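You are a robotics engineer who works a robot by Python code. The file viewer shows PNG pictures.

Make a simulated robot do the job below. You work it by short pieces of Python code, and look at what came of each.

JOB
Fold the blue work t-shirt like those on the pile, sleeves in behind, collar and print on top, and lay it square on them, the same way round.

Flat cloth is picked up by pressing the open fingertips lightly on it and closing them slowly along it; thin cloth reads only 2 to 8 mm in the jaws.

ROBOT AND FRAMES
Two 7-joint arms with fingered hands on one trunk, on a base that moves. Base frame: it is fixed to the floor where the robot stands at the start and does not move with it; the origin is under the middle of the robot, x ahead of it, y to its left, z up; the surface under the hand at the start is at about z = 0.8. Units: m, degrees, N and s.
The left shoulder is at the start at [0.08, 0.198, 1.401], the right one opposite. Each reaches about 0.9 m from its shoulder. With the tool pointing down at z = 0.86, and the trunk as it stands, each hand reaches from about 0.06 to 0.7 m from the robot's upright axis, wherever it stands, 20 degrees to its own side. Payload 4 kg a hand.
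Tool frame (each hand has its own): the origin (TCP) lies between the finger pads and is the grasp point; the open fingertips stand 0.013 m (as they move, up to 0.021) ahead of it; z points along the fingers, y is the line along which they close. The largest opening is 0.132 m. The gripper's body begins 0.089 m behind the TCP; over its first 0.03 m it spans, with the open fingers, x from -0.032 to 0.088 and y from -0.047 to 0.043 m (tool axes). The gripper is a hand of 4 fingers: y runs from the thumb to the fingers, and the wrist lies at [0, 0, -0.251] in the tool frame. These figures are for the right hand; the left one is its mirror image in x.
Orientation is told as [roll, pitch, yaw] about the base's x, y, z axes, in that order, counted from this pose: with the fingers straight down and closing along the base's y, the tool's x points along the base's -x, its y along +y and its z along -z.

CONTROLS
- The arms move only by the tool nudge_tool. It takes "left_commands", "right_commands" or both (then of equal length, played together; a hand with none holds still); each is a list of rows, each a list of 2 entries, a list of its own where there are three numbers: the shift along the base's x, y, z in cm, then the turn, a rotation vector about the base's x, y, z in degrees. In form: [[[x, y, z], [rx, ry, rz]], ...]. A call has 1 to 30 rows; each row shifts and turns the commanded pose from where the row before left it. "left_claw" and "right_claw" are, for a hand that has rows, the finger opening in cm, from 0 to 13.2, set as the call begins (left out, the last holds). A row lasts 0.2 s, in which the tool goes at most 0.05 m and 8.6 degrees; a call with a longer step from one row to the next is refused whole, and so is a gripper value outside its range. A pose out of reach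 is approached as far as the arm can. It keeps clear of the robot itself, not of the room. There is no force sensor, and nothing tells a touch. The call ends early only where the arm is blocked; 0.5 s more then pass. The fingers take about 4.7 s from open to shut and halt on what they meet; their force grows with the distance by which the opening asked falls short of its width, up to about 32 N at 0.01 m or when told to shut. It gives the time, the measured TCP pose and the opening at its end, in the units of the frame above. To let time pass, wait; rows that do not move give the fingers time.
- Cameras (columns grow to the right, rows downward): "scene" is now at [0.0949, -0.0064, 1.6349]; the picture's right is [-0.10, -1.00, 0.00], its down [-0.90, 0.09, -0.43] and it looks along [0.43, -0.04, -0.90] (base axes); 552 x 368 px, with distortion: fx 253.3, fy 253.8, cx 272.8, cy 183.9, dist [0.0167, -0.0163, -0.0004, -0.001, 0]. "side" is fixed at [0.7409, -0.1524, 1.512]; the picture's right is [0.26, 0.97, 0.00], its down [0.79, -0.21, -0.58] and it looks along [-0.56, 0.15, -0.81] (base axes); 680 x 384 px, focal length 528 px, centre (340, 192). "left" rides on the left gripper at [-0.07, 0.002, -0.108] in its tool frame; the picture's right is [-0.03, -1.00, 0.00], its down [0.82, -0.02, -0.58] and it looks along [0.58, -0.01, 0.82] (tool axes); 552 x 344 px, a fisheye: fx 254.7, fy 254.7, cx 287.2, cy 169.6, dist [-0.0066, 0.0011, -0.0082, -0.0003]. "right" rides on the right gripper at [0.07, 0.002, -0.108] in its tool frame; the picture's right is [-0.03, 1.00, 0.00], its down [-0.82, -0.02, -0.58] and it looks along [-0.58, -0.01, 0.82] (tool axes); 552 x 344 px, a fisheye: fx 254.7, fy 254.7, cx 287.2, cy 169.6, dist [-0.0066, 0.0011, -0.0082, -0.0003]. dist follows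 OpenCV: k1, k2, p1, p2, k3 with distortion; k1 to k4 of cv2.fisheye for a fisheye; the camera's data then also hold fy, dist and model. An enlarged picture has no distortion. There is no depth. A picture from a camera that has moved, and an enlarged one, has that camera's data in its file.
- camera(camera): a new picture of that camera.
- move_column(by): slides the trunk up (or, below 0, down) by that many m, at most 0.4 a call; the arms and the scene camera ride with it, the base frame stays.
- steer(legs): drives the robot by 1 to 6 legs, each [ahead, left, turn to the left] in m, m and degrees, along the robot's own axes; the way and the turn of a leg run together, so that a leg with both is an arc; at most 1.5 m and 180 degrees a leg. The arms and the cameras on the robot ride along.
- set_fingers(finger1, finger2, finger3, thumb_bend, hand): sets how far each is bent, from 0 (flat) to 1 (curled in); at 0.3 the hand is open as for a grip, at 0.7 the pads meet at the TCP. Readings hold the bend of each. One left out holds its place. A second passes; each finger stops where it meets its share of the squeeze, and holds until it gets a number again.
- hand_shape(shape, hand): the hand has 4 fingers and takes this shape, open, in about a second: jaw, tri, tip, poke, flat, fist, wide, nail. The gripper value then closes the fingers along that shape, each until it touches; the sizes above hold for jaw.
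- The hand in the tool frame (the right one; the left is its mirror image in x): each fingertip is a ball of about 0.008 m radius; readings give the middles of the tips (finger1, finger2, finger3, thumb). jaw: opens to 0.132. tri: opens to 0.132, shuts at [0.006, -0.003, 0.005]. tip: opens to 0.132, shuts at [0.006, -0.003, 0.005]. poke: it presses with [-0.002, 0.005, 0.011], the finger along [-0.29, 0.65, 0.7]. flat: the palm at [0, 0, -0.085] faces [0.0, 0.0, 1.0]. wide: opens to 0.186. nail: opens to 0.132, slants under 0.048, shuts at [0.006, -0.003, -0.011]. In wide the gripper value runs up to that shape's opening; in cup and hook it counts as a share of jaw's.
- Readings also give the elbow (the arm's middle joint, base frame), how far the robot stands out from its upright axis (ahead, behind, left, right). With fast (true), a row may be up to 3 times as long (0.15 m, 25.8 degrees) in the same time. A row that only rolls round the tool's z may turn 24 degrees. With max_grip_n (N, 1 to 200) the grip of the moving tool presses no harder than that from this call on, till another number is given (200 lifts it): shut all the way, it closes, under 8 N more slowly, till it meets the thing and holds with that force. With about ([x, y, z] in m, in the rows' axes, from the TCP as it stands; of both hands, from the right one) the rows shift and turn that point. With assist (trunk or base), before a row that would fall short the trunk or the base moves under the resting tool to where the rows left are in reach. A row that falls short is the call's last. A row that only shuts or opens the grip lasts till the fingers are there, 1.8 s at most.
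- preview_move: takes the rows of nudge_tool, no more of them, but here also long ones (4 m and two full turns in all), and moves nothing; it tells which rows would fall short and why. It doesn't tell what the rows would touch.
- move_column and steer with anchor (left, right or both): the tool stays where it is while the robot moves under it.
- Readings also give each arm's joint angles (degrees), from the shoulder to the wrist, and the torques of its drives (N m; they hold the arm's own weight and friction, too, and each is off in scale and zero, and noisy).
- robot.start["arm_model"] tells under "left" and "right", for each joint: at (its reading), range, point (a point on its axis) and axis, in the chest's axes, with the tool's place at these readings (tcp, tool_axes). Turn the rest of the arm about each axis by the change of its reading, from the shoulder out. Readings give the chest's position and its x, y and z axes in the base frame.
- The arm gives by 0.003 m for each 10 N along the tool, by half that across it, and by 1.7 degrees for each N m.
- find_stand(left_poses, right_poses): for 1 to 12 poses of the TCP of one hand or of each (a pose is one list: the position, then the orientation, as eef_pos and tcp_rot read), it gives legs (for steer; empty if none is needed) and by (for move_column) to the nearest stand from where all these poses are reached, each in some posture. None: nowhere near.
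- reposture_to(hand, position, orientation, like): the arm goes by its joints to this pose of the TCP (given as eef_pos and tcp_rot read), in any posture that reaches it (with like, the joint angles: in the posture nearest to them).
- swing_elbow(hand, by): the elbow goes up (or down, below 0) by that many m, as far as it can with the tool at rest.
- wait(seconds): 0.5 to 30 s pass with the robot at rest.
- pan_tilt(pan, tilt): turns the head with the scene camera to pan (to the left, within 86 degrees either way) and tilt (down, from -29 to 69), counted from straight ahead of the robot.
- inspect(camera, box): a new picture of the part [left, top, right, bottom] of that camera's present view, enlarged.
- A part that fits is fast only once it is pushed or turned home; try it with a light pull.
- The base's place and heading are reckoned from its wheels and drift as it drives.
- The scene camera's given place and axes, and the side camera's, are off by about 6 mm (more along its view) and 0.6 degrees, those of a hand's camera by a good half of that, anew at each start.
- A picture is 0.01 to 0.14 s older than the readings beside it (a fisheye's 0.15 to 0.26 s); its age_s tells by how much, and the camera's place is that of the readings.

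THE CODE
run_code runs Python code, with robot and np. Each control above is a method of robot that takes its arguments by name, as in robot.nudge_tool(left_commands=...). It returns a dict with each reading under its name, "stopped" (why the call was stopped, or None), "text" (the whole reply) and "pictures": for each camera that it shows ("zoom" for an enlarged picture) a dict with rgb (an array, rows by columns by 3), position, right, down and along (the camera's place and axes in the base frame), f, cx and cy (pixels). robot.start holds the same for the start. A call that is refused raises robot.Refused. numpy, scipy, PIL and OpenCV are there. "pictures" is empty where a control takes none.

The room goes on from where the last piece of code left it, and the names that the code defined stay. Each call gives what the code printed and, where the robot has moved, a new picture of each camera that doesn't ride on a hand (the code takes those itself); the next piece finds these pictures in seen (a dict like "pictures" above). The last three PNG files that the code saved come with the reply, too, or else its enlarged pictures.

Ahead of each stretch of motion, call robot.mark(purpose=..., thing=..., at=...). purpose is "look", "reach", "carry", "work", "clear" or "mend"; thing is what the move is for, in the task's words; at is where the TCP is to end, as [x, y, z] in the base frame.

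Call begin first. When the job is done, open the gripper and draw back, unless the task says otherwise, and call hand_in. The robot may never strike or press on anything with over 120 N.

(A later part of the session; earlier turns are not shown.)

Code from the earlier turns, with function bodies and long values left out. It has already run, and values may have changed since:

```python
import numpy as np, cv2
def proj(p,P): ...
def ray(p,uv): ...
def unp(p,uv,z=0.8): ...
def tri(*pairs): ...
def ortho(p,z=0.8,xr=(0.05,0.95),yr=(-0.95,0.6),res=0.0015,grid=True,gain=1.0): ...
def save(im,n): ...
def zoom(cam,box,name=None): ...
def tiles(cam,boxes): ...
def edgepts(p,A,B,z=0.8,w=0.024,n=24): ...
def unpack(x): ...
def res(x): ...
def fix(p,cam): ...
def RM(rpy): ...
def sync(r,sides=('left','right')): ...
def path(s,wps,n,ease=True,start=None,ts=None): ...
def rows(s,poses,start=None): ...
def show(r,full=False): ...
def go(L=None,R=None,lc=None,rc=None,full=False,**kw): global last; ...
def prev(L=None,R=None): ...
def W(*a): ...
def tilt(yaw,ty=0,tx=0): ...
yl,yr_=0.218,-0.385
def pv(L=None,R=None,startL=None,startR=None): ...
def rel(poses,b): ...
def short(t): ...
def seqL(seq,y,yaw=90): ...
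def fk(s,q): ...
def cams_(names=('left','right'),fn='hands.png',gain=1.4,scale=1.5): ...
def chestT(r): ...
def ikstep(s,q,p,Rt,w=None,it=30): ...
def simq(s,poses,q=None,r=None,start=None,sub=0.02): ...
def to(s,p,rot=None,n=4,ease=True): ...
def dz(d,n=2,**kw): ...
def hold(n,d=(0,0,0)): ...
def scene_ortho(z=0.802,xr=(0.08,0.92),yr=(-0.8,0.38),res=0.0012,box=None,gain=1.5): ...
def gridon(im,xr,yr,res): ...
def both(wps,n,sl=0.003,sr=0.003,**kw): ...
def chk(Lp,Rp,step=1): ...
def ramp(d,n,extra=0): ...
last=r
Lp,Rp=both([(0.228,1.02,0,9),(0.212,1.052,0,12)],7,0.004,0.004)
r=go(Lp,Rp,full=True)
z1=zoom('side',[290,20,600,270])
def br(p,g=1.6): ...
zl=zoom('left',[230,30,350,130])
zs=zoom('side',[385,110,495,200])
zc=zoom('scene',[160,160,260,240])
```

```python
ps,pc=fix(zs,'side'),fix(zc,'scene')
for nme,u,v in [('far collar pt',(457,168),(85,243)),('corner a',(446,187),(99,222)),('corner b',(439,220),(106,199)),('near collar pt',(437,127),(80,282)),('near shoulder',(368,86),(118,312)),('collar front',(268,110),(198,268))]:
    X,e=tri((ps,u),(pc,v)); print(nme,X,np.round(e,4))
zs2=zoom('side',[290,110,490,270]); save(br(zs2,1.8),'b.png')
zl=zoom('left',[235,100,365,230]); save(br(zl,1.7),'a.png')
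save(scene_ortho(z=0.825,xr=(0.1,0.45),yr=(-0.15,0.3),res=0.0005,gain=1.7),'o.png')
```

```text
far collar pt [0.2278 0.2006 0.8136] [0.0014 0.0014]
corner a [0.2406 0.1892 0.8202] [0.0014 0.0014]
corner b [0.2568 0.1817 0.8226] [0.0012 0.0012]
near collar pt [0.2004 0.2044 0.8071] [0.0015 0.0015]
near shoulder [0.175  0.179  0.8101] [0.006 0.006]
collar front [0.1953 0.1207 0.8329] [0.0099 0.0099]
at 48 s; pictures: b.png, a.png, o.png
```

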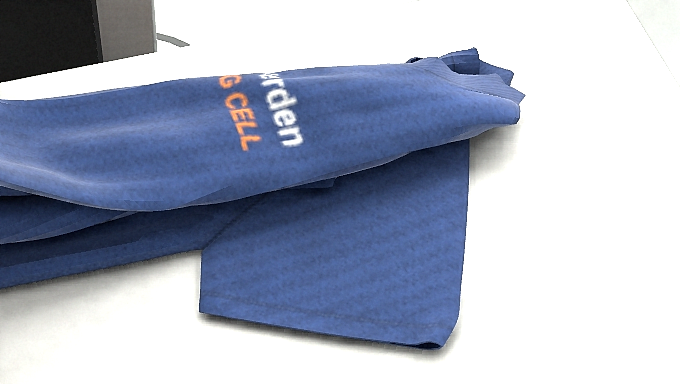

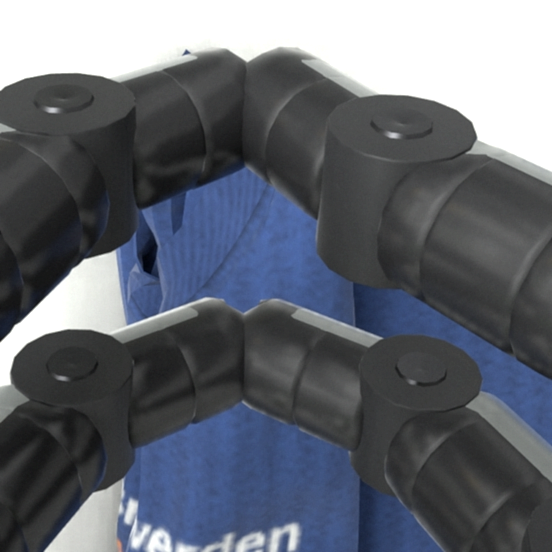

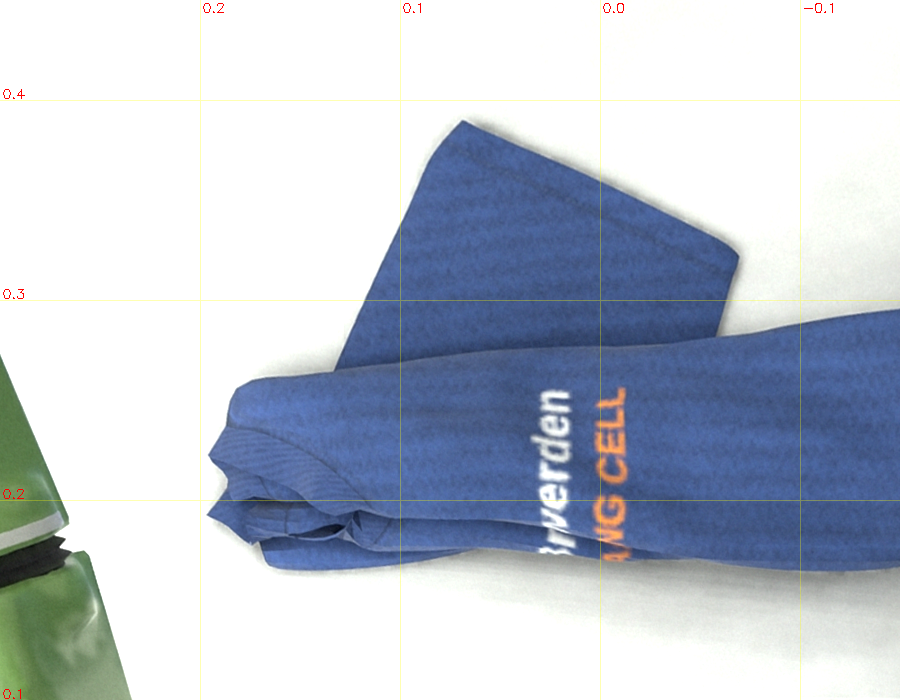

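```python
sdp=fix(robot.camera(camera='side')['pictures']['side'],'side')
print('strip hem corner',unp(sdp,(70,265),0.803),'armpit',unp(sdp,(332,214),0.803),'cuff',unp(sdp,(331,240),0.803),'tip',unp(sdp,(432,255),0.803))
sync(last)
Lp=path('left',[((0.245,0.175,0.95),tilt(90,0,5)),((0.256,0.15,0.872),tilt(90))],11)
assert chk(Lp,None)
robot.mark(purpose='mend',thing='blue work t-shirt, far fold at the shoulder',at=[0.25,0.15,0.825])
r=go(Lp,None,lc=5.2,full=True)
pl=robot.camera(camera='left')['pictures']['left']
zl=zoom('left',[200,70,390,230]); save(br(zl,1.7),'a.png')
save(ortho(fix(zl,'left'),z=0.825,xr=(0.14,0.36),yr=(0.03,0.25),res=0.0003,gain=1.7),'o.png')
```

```text
strip hem corner [ 0.2754 -0.4582  0.803 ] armpit [ 0.2889 -0.054   0.803 ] cuff [ 0.3351 -0.0673  0.803 ] tip [0.4002 0.0744 0.803 ]
left [(13, -31), (13, -30), (12, -27), (11, -24), (11, -21), (10, -19), (10, -16), (10, -14), (9, -12), (9, -11), (9, -11)] end [  9. -11.  37.  74. 136. 125. -53.] maxerr 0.0002 step [2.4 1.4]
every row is in reach
t 50.8 stopped None
left [0.2552, 0.1501, 0.8722] [-0.2, -0.2, 90.0] gap 0.0515 err mm [-0.8  0.1  0.2]
   q [9.3, -13.5, 41.9, 71.2, 137.0, 123.3, -52.1] tau [-0.17, 13.43, 12.45, 6.51, -0.12, 0.11, -0.02] elbow [-0.05, 0.1, 1.109] 
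   tips [[-0.0177, 0.0338, 0.0052], [0.0179, 0.0333, 0.0049], [0.018, -0.0338, 0.0059], [-0.0184, -0.0342, 0.0045]] [0.54, 0.54, 0.54, 0.54]
right [0.2163, -0.3885, 1.0504] [0.2, 11.9, 90.0] gap 0.0151 err mm [-0.1 -0.5 -0.2]
   q [5.0, -36.9, 87.2, 67.1, 99.9, 155.9, -77.9] tau [1.02, 7.73, 14.21, 6.34, -0.24, -0.28, 0.06] elbow [-0.072, -0.311, 1.189] 
   tips [[0.0172, 0.0065, 0.0008], [-0.0177, 0.0076, 0.001], [-0.018, -0.0093, 0.0016], [0.0182, -0.0086, 0.0016]] [0.72, 0.72, 0.71, 0.66]
at 51 s; pictures: scene, side, a.png, o.png
```

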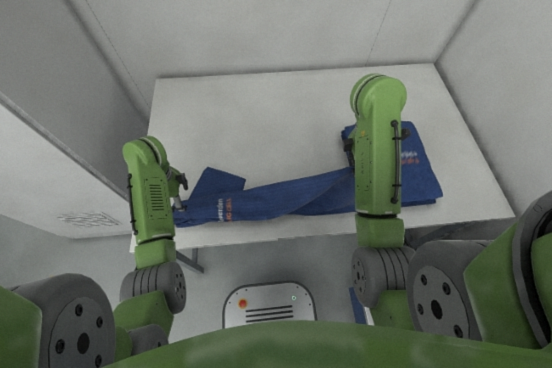

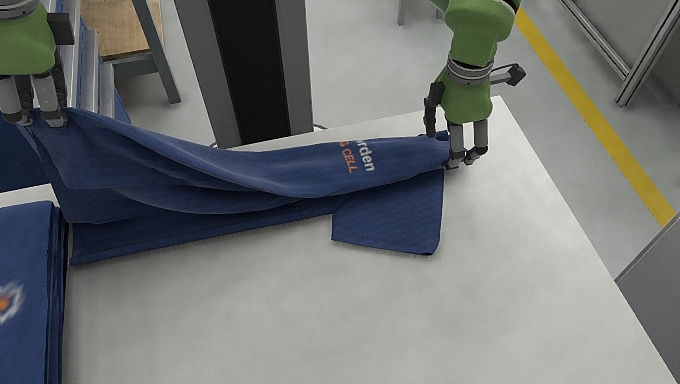

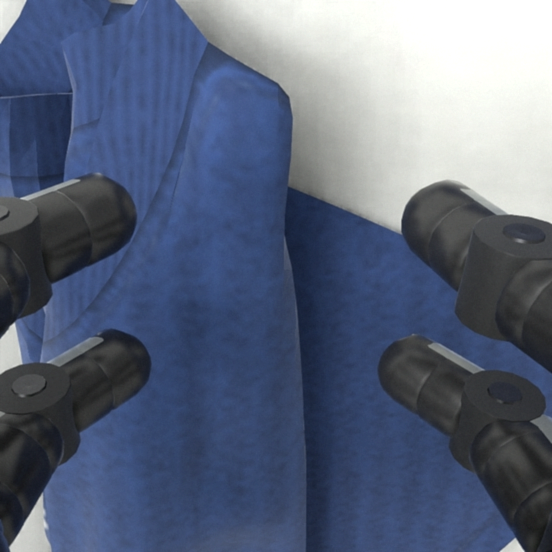

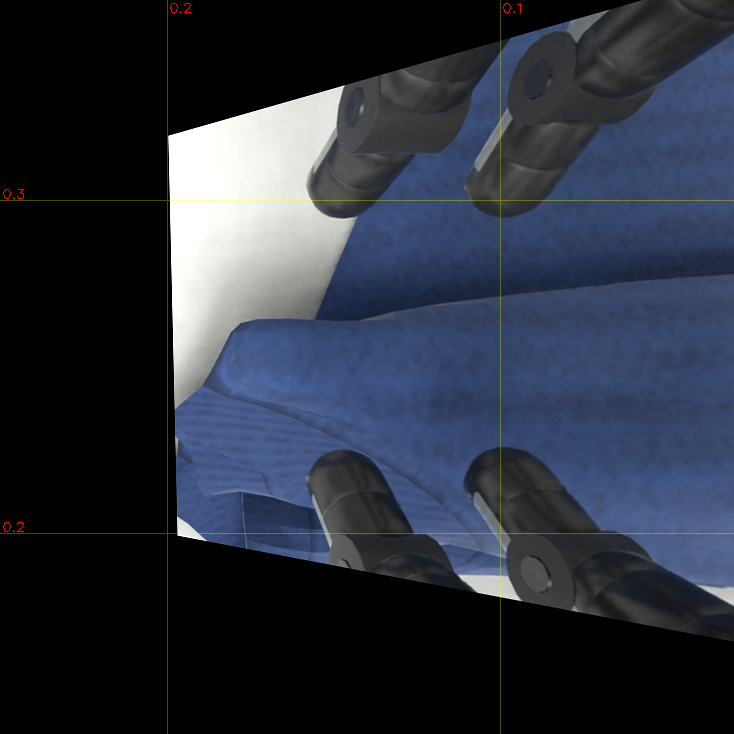

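```python
ry=0.147
Lp=path('left',[((0.265,ry,0.848),tilt(90,21)),((0.2675,ry,0.8305),tilt(90,24))],7)
assert chk(Lp,None)
robot.mark(purpose='mend',thing='blue work t-shirt, far fold at the shoulder',at=[0.247,ry,0.819])
r=go(Lp,None,lc=4.5,full=True)
zl=zoom('left',[200,70,390,230]); save(br(zl,1.7),'a.png')
zs2=zoom('side',[385,110,505,200]); save(br(zs2,1.8),'b.png')
```

```text
left [(9, -12), (9, -9), (8, -3), (7, 4), (7, 12), (7, 17), (7, 20)] end [  7.  20.  25.  35. 130. 130. -54.] maxerr 0.0001 step [1.1 5.9]
every row is in reach
t 52.6 stopped None
left [0.2664, 0.147, 0.8308] [24.2, -0.1, 89.8] gap 0.0443 err mm [-1.1  0.   0.3]
   q [6.8, 18.7, 26.0, 35.3, 129.5, 130.8, -54.5] tau [-0.03, 19.84, 12.83, 6.29, -0.03, 0.22, 0.09] elbow [0.075, 0.112, 1.15] 
   tips [[-0.0179, 0.0302, 0.0053], [0.018, 0.03, 0.0056], [0.0176, -0.0297, 0.0049], [-0.0181, -0.0299, 0.0051]] [0.56, 0.56, 0.57, 0.57]
right [0.2164, -0.3885, 1.0504] [0.2, 11.9, 90.0] gap 0.0151 err mm [ 0.  -0.5 -0.2]
   q [5.0, -37.1, 87.3, 67.3, 99.9, 155.9, -77.9] tau [1.0, 7.73, 14.53, 6.36, -0.24, -0.25, 0.04] elbow [-0.072, -0.311, 1.189] 
   tips [[0.0172, 0.0065, 0.0008], [-0.0177, 0.0076, 0.001], [-0.018, -0.0093, 0.0016], [0.0182, -0.0086, 0.0016]] [0.72, 0.72, 0.71, 0.66]
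at 53 s; pictures: scene, side, a.png, b.png
```

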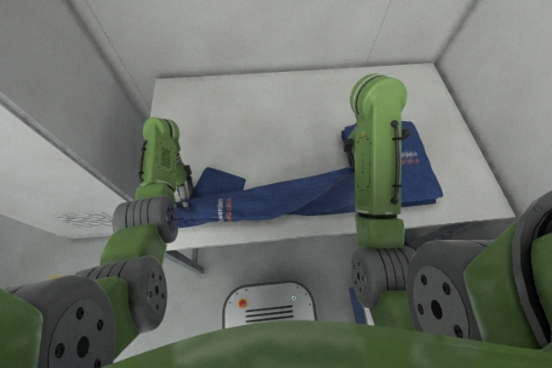

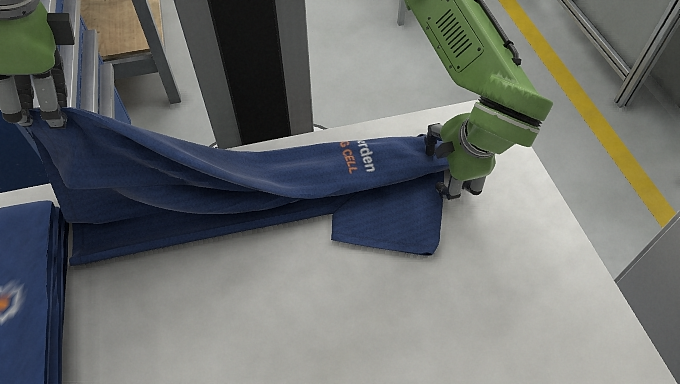

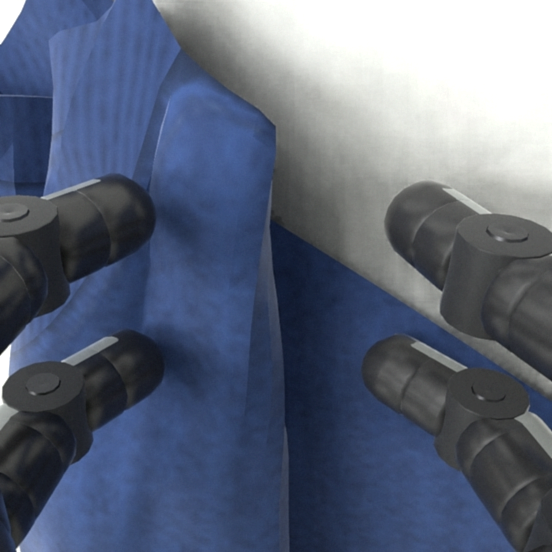

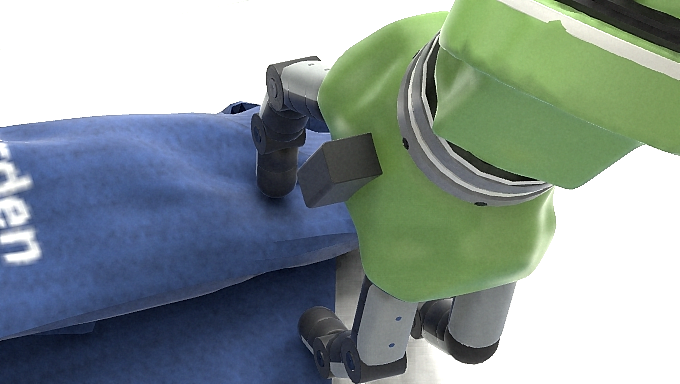

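```python
r=go(to('left',(0.2575,ry,0.8245),n=3,ease=False),None,lc=2.6)
zl=zoom('left',[200,70,390,230]); save(br(zl,1.7),'a.png')
Lp=to('left',(0.2485,ry,0.819),n=3,ease=False); Lp+=[Lp[-1]]*4
r=go(Lp,None,lc=0,full=True)
zl=zoom('left',[200,70,390,230]); save(br(zl,1.7),'b.png')
zs2=zoom('side',[385,110,505,200]); save(br(zs2,1.8),'c.png')
```

```text
t 54.3 stopped None
left [0.2561, 0.1474, 0.8245] [24.0, -0.1, 89.8] gap 0.0263 err mm [-1.4  0.4  0. ]
right [0.2163, -0.3885, 1.0504] [0.2, 11.9, 90.0] gap 0.0151 err mm [-0.1 -0.5 -0.2]
t 56.2 stopped None
left [0.2474, 0.1476, 0.8199] [24.0, 0.0, 89.9] gap 0.0 err mm [-1.1  0.6  0.9]
   q [7.2, 13.7, 28.0, 38.4, 129.4, 130.8, -54.8] tau [-0.46, 17.19, 11.35, 5.71, -0.12, 0.18, 0.08] elbow [0.055, 0.111, 1.138] 
   tips [[-0.0184, 0.0096, 0.0057], [0.0173, 0.0089, 0.0054], [0.0176, -0.0094, 0.0066], [-0.0187, -0.0058, 0.0064]] [0.69, 0.69, 0.69, 0.7]
right [0.2163, -0.3885, 1.0504] [0.2, 11.9, 90.0] gap 0.0151 err mm [-0.1 -0.5 -0.2]
   q [5.0, -37.0, 87.2, 67.2, 99.9, 155.9, -77.9] tau [1.0, 7.33, 14.42, 6.47, -0.22, -0.3, 0.07] elbow [-0.072, -0.311, 1.189] 
   tips [[0.0172, 0.0065, 0.0008], [-0.0177, 0.0076, 0.001], [-0.018, -0.0093, 0.0016], [0.0182, -0.0086, 0.0016]] [0.72, 0.72, 0.71, 0.66]
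at 56 s; pictures: scene, side, a.png, b.png, c.png
```

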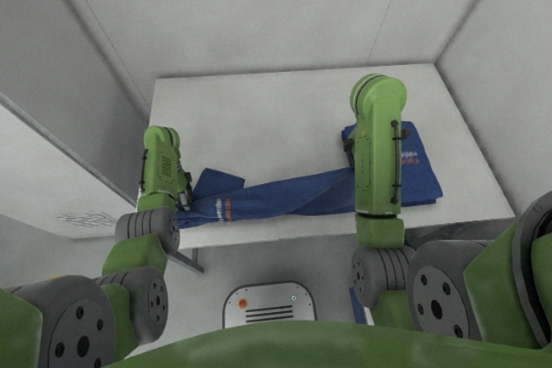

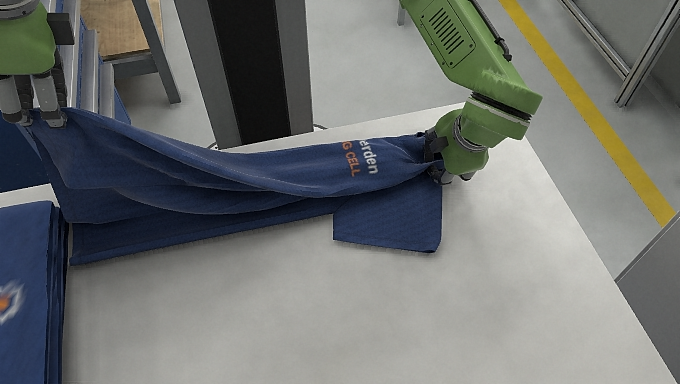

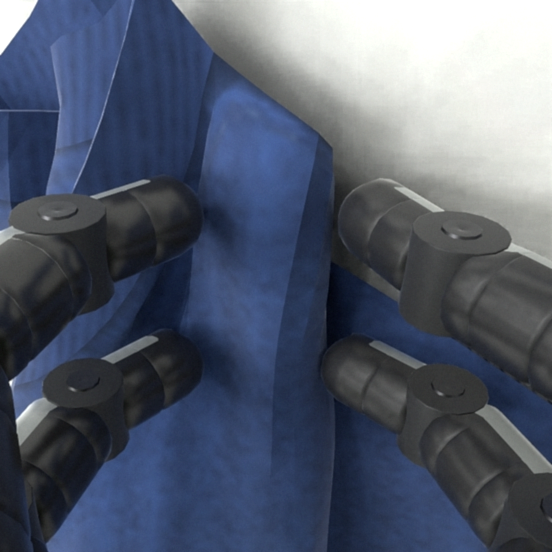

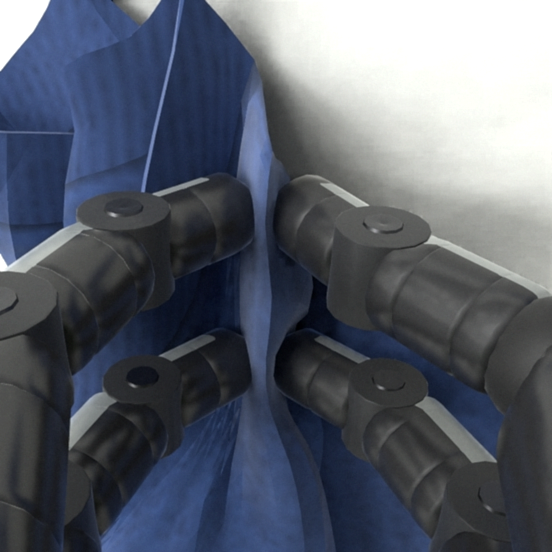

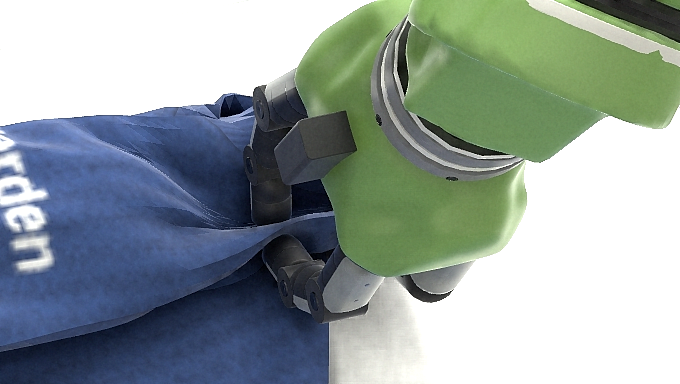

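```python
Lp=path('left',[((0.247,0.152,0.87),tilt(90,16)),((0.238,0.168,0.95),tilt(90,5))],9)
Rp=path('right',[((0.226,-0.422,1.04),tilt(90,0,-9))],9)
print([round(float(np.linalg.norm(a[0]-b[0])),3) for a,b in zip(Lp,Rp)])
assert chk(Lp,Rp)
robot.mark(purpose='mend',thing='blue work t-shirt, lift the far fold line again',at=[0.22,0.186,1.05])
r=go(Lp,Rp,full=True)
if r['stopped']: sync(r)
H2=cams_()
zl=zoom('left',[200,70,390,230]); zr=zoom('right',[200,70,390,230]); save(np.hstack([br(zl,1.7),br(zr,1.7)]),'b.png')
```

```text
[0.583, 0.582, 0.581, 0.581, 0.583, 0.587, 0.592, 0.595, 0.597]
left [(7, 13), (7, 9), (8, 3), (9, -3), (9, -8), (10, -12), (11, -16), (12, -18), (12, -19)] end [ 12. -19.  62.  64. 120. 146. -71.] maxerr 0.0001 step [2.1 3.1]
right [(5, -37), (6, -36), (7, -35), (8, -34), (9, -34), (10, -33), (11, -32), (12, -31), (12, -31)] end [ 12. -31.  82.  66. 106. 153. -81.] maxerr 0.0001 step [0.6 0.5]
every row is in reach
t 59.2 stopped None
left [0.2362, 0.1679, 0.9508] [5.1, -0.1, 90.0] gap 0.0 err mm [-1.8 -0.1  0.8]
   q [11.9, -19.5, 62.2, 64.6, 119.5, 146.9, -71.5] tau [-0.2, 12.61, 13.44, 6.83, -0.13, -0.04, 0.03] elbow [-0.039, 0.106, 1.146] 
   tips [[-0.0183, 0.0086, 0.0055], [0.0184, 0.0082, 0.0059], [0.0176, -0.0094, 0.0066], [-0.0187, -0.0058, 0.0064]] [0.69, 0.7, 0.69, 0.7]
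right [0.2245, -0.4222, 1.0393] [0.0, 9.3, 89.9] gap 0.0151 err mm [-1.5 -0.2 -0.7]
   q [12.1, -31.7, 82.6, 66.1, 105.9, 152.6, -80.5] tau [1.06, 8.05, 14.28, 6.92, -0.16, -0.38, 0.1] elbow [-0.059, -0.32, 1.182] 
   tips [[0.0172, 0.0065, 0.0008], [-0.0177, 0.0076, 0.001], [-0.018, -0.0093, 0.0016], [0.0182, -0.0086, 0.0016]] [0.72, 0.72, 0.71, 0.66]
at 60 s; pictures: scene, side, hands.png, b.png
```

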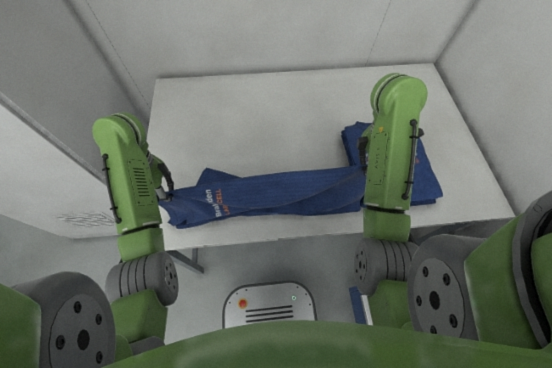

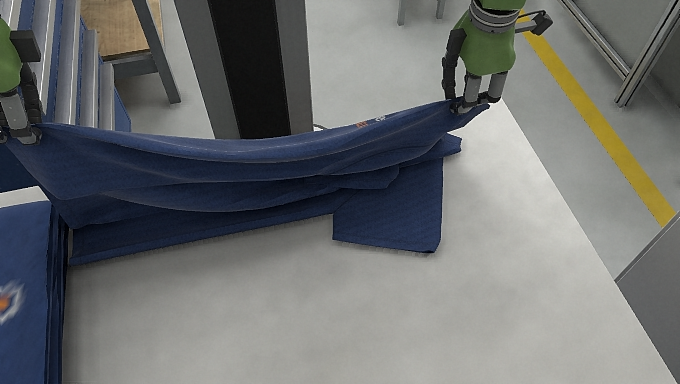

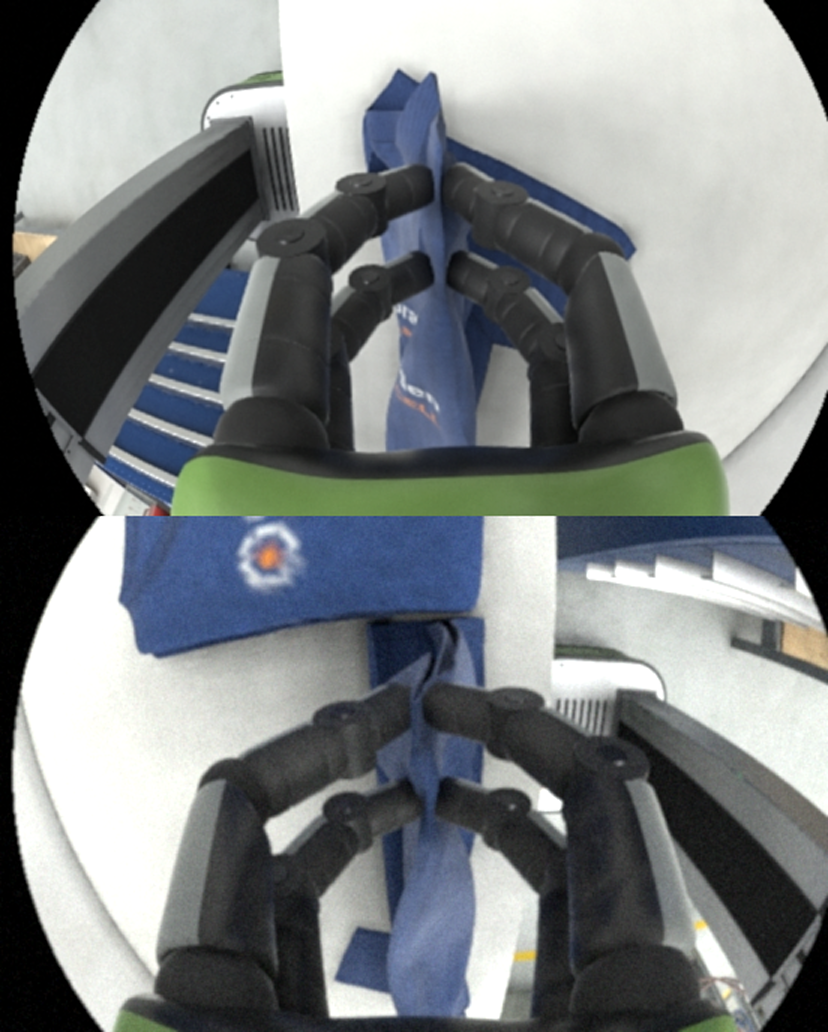

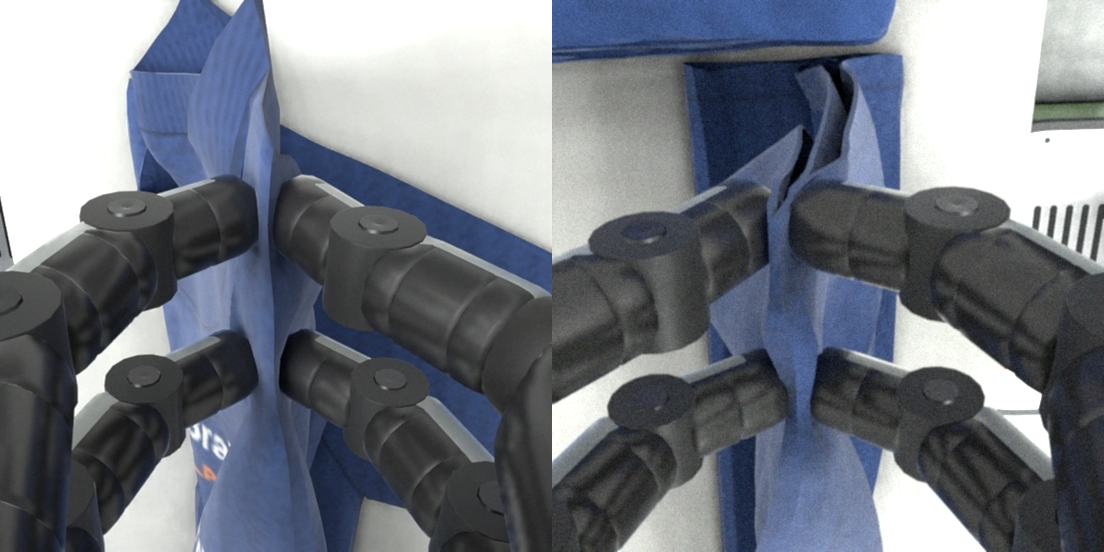

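```python
Lp=path('left',[((0.230,0.178,1.0),tilt(90,0,0)),((0.224,0.184,1.043),tilt(90,-3,0))],8)
Rp=path('right',[((0.224,-0.424,1.043),tilt(90,-3,-8))],8)
assert chk(Lp,Rp)
r=go(Lp,Rp,full=True)
if r['stopped']: sync(r)
H2=cams_()
zl=zoom('left',[200,70,390,230]); zr=zoom('right',[200,70,390,230]); save(np.hstack([br(zl,1.7),br(zr,1.7)]),'b.png')
z1=zoom('side',[230,20,560,280]); save(br(z1,1.7),'z.png')
```

```text
left [(12, -19), (13, -21), (13, -24), (14, -26), (15, -29), (16, -31), (16, -32), (16, -33)] end [ 16. -33.  82.  70. 114. 156. -83.] maxerr 0.0002 step [1.8 1.7]
right [(12, -31), (13, -31), (13, -32), (13, -32), (13, -32), (14, -33), (14, -33), (14, -33)] end [ 14. -33.  81.  71. 110. 151. -80.] maxerr 0.0000 step [0.1 0.6]
every row is in reach
t 61.6 stopped None
left [0.2229, 0.1832, 1.0436] [-2.7, 0.0, 89.9] gap 0.0 err mm [-1.1 -0.8  0.6]
   q [16.1, -33.2, 82.7, 69.2, 113.4, 156.6, -83.1] tau [-0.1, 10.67, 14.32, 6.64, -0.16, -0.07, 0.08] elbow [-0.065, 0.105, 1.181] 
   tips [[-0.0183, 0.0086, 0.0055], [0.0184, 0.0082, 0.0059], [0.0176, -0.0094, 0.0066], [-0.0187, -0.0058, 0.0064]] [0.69, 0.7, 0.69, 0.7]
right [0.2231, -0.4247, 1.043] [-3.0, 8.1, 90.1] gap 0.0151 err mm [-0.9 -0.7  0. ]
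   q [14.0, -33.2, 80.7, 71.5, 109.8, 150.8, -80.4] tau [0.99, 7.1, 14.23, 6.35, -0.25, -0.25, 0.12] elbow [-0.068, -0.3201, 1.176] 
   tips [[0.0172, 0.0065, 0.0008], [-0.0177, 0.0076, 0.001], [-0.018, -0.0093, 0.0016], [0.0182, -0.0086, 0.0016]] [0.72, 0.72, 0.71, 0.66]
at 62 s; pictures: scene, side, hands.png, b.png, z.png
```

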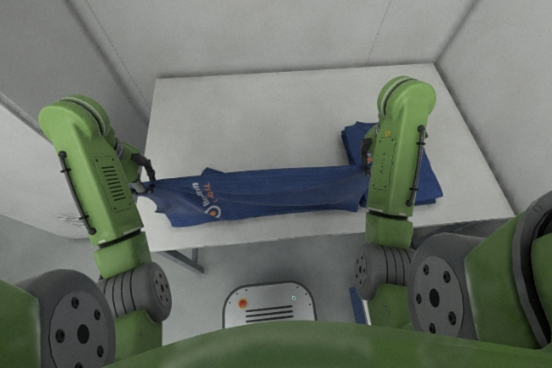

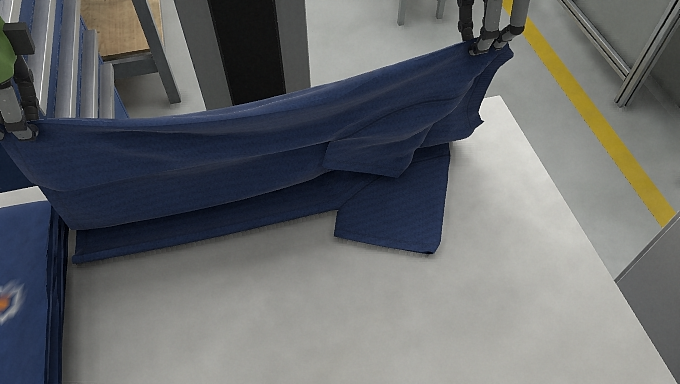

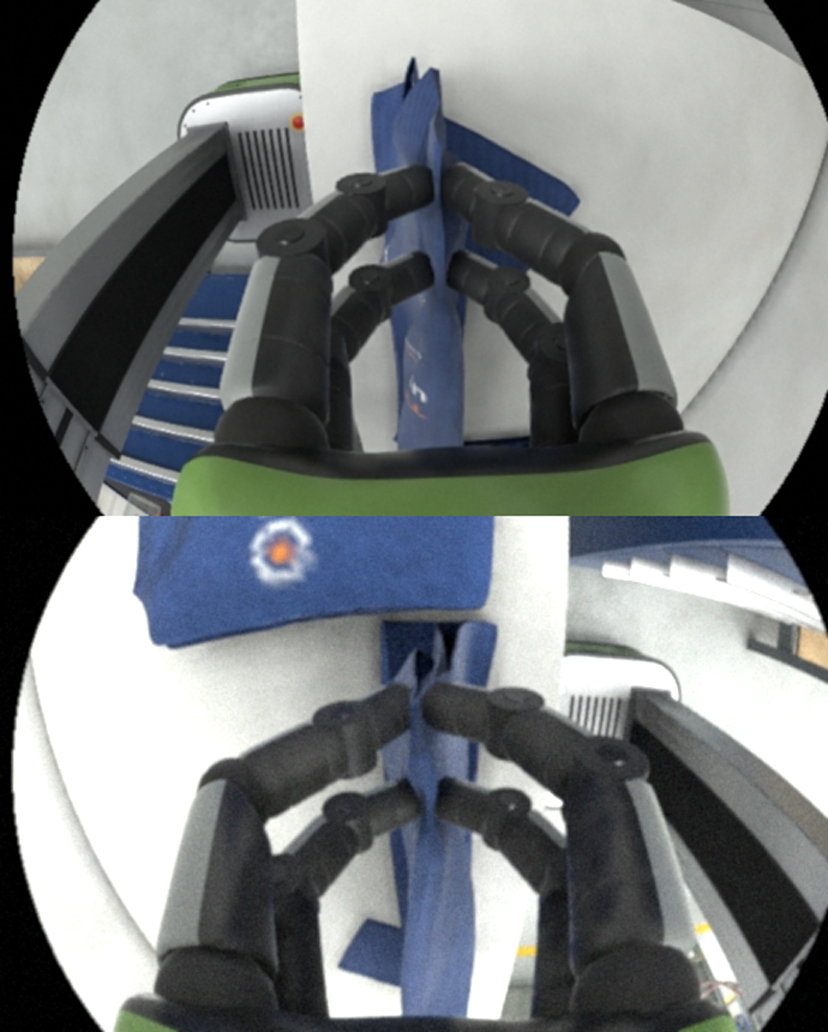

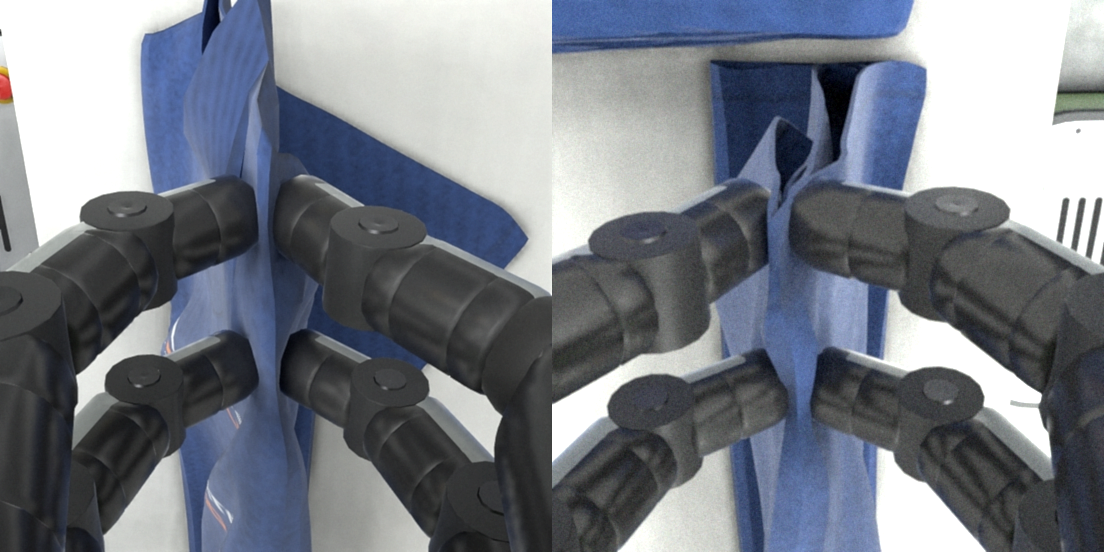

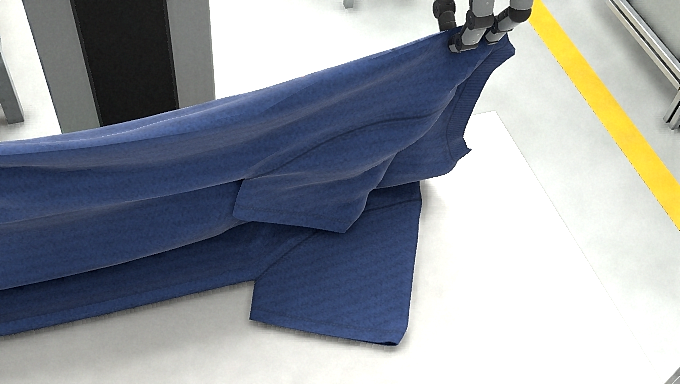

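```python
Lp=path('left',[((0.214,0.1925,1.056),tilt(90,-3,3))],5)
Rp=path('right',[((0.214,-0.424,1.056),tilt(90,-3,-9))],5)
assert chk(Lp,Rp)
r=go(Lp,Rp,full=True)
if r['stopped']: sync(r)
H2=cams_()
zl=zoom('left',[200,70,390,230]); zr=zoom('right',[200,70,390,230]); save(np.hstack([br(zl,1.7),br(zr,1.7)]),'b.png')
z1=zoom('side',[230,20,560,280]); save(br(z1,1.7),'z.png')
```

```text
left [(16, -33), (16, -34), (16, -35), (16, -36), (16, -37)] end [ 16. -37.  86.  70. 110. 157. -84.] maxerr 0.0001 step [0.6 1. ]
right [(14, -33), (14, -34), (14, -35), (14, -36), (14, -37)] end [ 14. -37.  85.  72. 107. 153. -82.] maxerr 0.0001 step [0.6 0.3]
every row is in reach
t 63.8 stopped None
left [0.2128, 0.1925, 1.0566] [-3.2, -3.2, 89.9] gap 0.0 err mm [-1.2  0.   0.6]
   q [15.9, -38.0, 87.5, 70.0, 111.4, 155.1, -83.2] tau [-0.11, 8.93, 13.99, 7.05, -0.43, -0.43, 0.13] elbow [-0.076, 0.102, 1.189] 
   tips [[-0.0183, 0.0086, 0.0055], [0.0184, 0.0082, 0.0059], [0.0176, -0.0094, 0.0066], [-0.0187, -0.0058, 0.0064]] [0.69, 0.7, 0.69, 0.7]
right [0.2129, -0.4247, 1.0553] [-2.6, 8.9, 90.0] gap 0.0151 err mm [-1.1 -0.7 -0.7]
   q [13.7, -36.8, 85.3, 71.3, 106.9, 153.0, -82.4] tau [1.25, 7.45, 14.63, 6.47, -0.41, -0.4, 0.02] elbow [-0.075, -0.318, 1.184] 
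   tips [[0.0172, 0.0065, 0.0008], [-0.0177, 0.0076, 0.001], [-0.018, -0.0093, 0.0016], [0.0182, -0.0086, 0.0016]] [0.72, 0.72, 0.71, 0.66]
at 65 s; pictures: scene, side, hands.png, b.png, z.png
```

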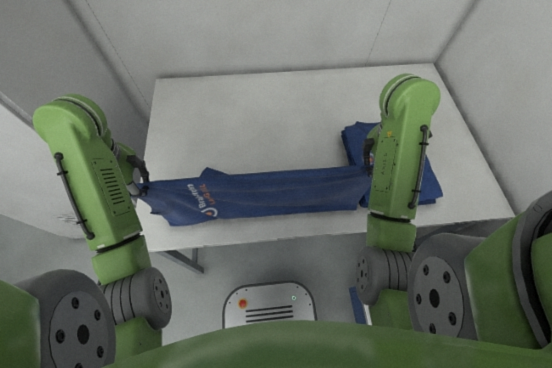

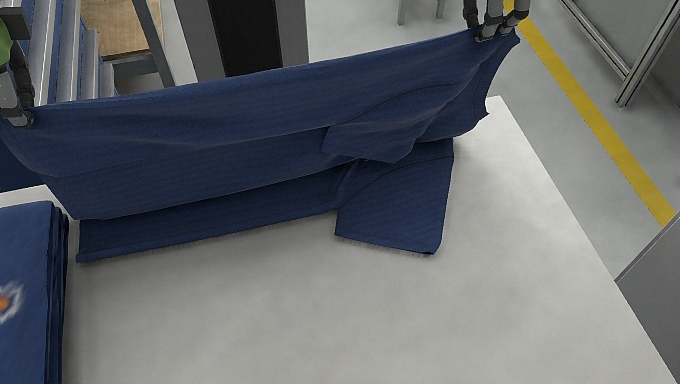

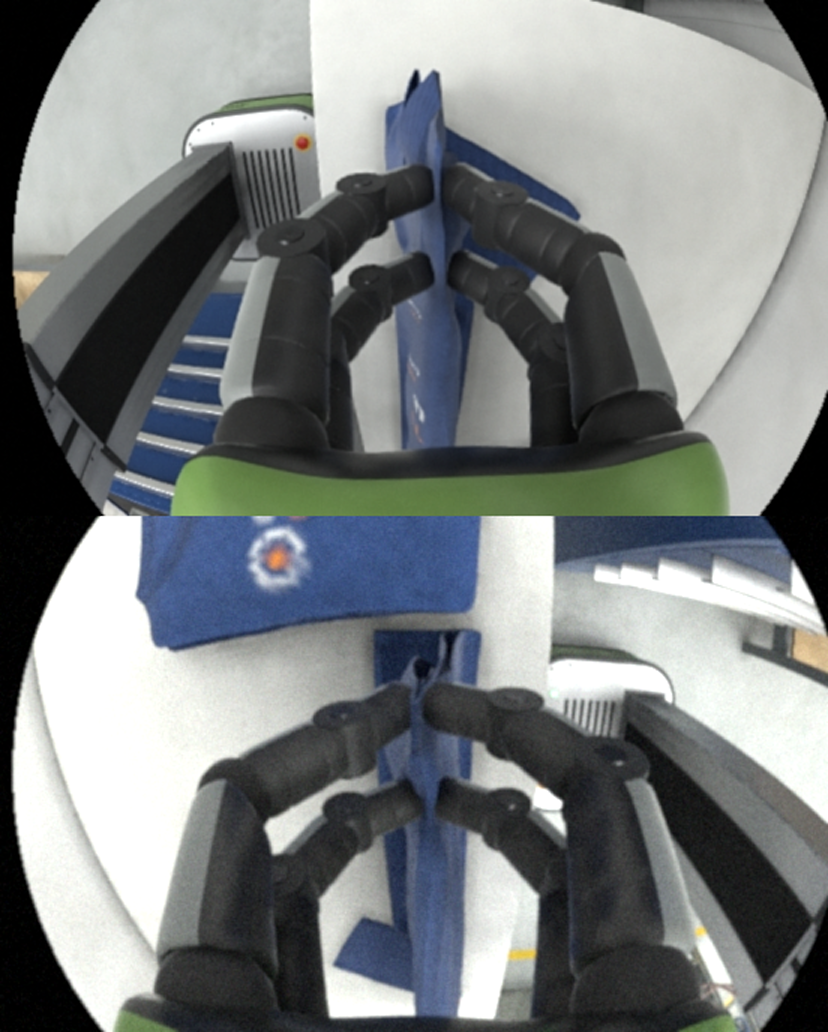

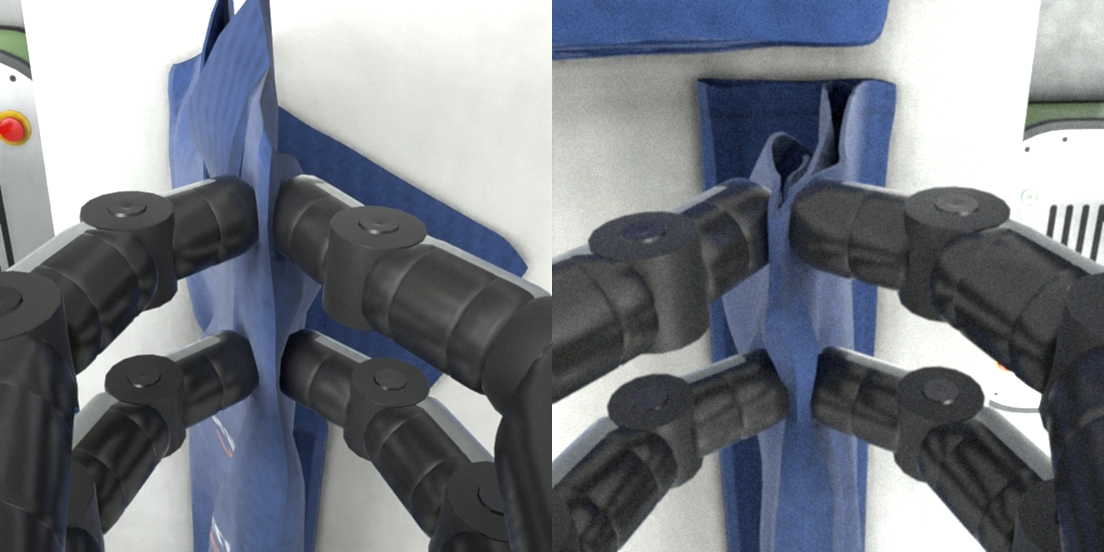

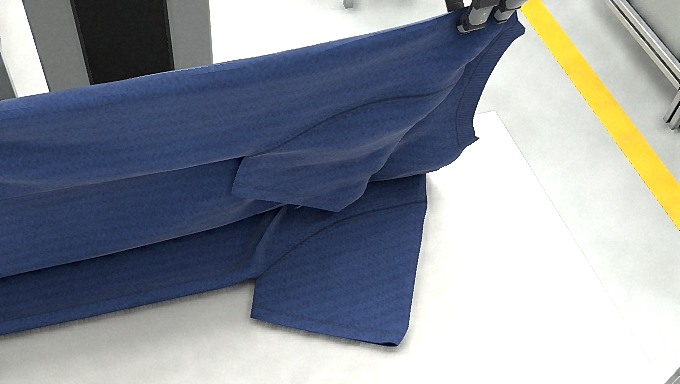

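```python
z1=zoom('side',[310,100,470,200]); save(br(z1,2.2),'z.png')
sdp=fix(robot.camera(camera='side')['pictures']['side'],'side')
print('strip hem corner',unp(sdp,(76,263),0.803),'armpit',unp(sdp,(336,208),0.803),'tip',unp(sdp,(432,255),0.803))
for z in (0.805,0.82,0.84,0.86): print(z,unp(sdp,(396,163),z),unp(sdp,(322,153),z+0.07))
zr=fix(zoom('right',[200,70,390,230]),'right'); print('hem strip edge/fold',unp(zr,(147,79),0.803),unp(zr,(343,88),0.808))
zl=fix(zoom('left',[200,70,390,230]),'left'); print('near fold at shoulder',unp(zl,(170,66),0.808))
save(scene_ortho(),'o.png')
```

```text
strip hem corner [ 0.2742 -0.4495  0.803 ] armpit [ 0.2794 -0.0449  0.803 ] tip [0.4002 0.0744 0.803 ]
0.805 [0.2177 0.0771 0.805 ] [ 0.2204 -0.0512  0.875 ]
0.82 [0.2288 0.0722 0.82  ] [ 0.2326 -0.0536  0.89  ]
0.84 [0.2436 0.0656 0.84  ] [ 0.249  -0.0569  0.91  ]
0.86 [0.2584 0.0591 0.86  ] [ 0.2654 -0.0601  0.93  ]
hem strip edge/fold [ 0.2788 -0.4462  0.803 ] [ 0.1773 -0.441   0.808 ]
near fold at shoulder [0.186 0.194 0.808]
at 65 s; pictures: z.png, o.png
```

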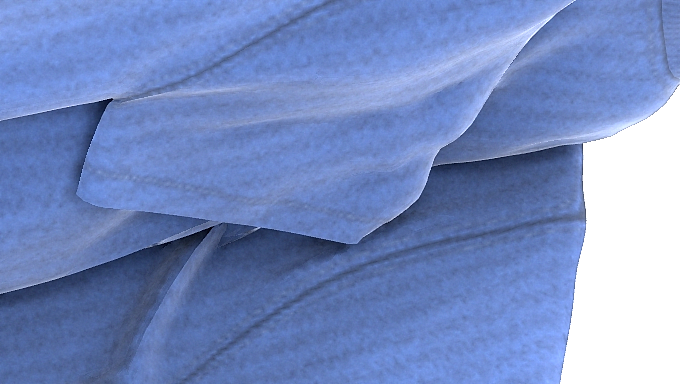

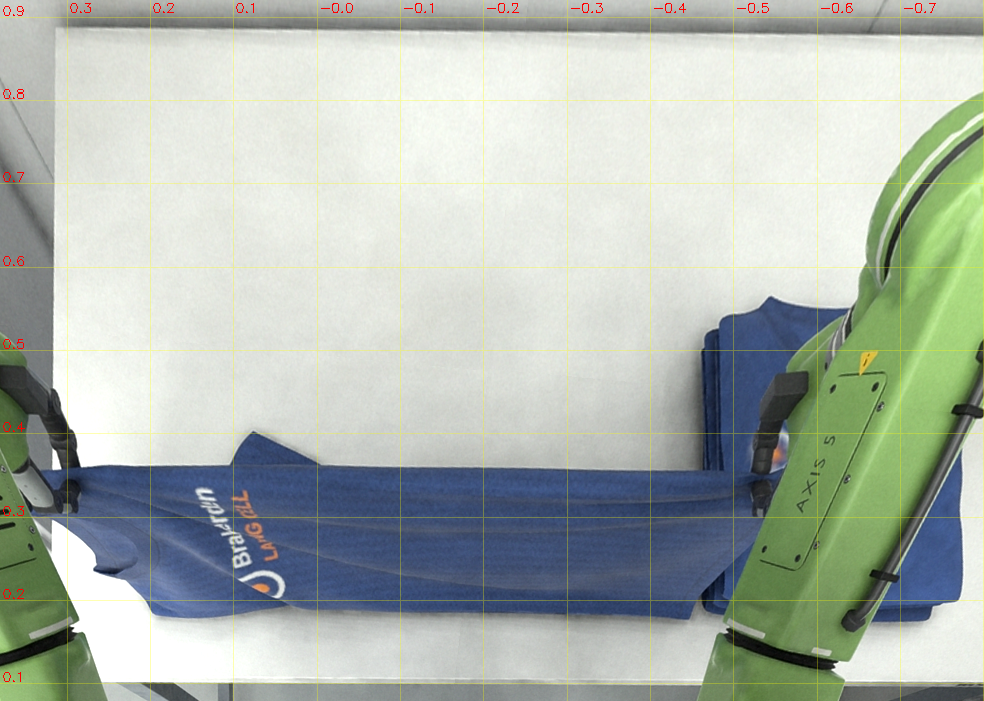

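```python
def two(wps,n,yL,yR,dxl=0,**kw):
    return (path('left',[((x+dxl*f,yL,z),tilt(90,t,sL)) for x,z,t,sL,sR,f in wps],n,**kw),path('right',[((x,yR,z),tilt(90,t,sR)) for x,z,t,sL,sR,f in wps],n,**kw))
Lp,Rp=two([(0.232,1.046,0,3,-8,0),(0.262,1.026,3,3,-8,0.3),(0.29,0.995,4,3,-8,0.6),(0.322,0.955,4,3,-8,1)],10,0.195,-0.422,dxl=-0.01)
assert chk(Lp,Rp)
robot.mark(purpose='work',thing='blue work t-shirt, lay the far side and sleeve in behind',at=[0.433,0.195,0.823])
r=go(Lp,Rp,full=True)
if r['stopped']: sync(r)
H2=cams_()
z1=zoom('side',[250,60,580,290]); save(br(z1,1.8),'z.png')
save(scene_ortho(),'o.png')
```

```text
left [(16, -36), (15, -32), (14, -26), (14, -20), (13, -15), (13, -10), (12, -6), (12, -3), (12, -1), (12, 0)] end [ 12.   0.  53.  52. 123. 139. -66.] maxerr 0.0002 step [2.  1.8]
right [(13, -35), (13, -31), (12, -25), (11, -19), (11, -13), (11, -9), (10, -4), (10, 0), (10, 2), (10, 3)] end [ 10.   3.  50.  52. 120. 136. -63.] maxerr 0.0002 step [2.  1.8]
every row is in reach
t 67.3 stopped None
left [0.3109, 0.1944, 0.9559] [3.9, -3.2, 90.0] gap 0.0 err mm [-1.1 -0.6  0.9]
   q [11.7, -3.3, 60.3, 46.7, 124.9, 135.9, -63.6] tau [0.88, 17.25, 14.15, 7.24, -0.22, -0.26, 0.09] elbow [0.026, 0.119, 1.17] 
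   tips [[-0.0183, 0.0086, 0.0055], [0.0184, 0.0082, 0.0059], [0.0176, -0.0094, 0.0066], [-0.0187, -0.0058, 0.0064]] [0.69, 0.7, 0.69, 0.7]
right [0.3204, -0.4223, 0.9536] [4.3, 8.1, 90.0] gap 0.0148 err mm [-1.6 -0.3 -1.4]
   q [9.9, 0.8, 54.4, 48.8, 120.4, 135.3, -62.6] tau [1.56, 14.25, 14.84, 7.16, -0.29, -0.39, 0.03] elbow [0.036, -0.334, 1.165] 
   tips [[0.0172, 0.0065, 0.0008], [-0.0177, 0.0076, 0.001], [-0.018, -0.0093, 0.0016], [0.0182, -0.0086, 0.0016]] [0.72, 0.71, 0.71, 0.66]
at 68 s; pictures: scene, side, hands.png, z.png, o.png
```

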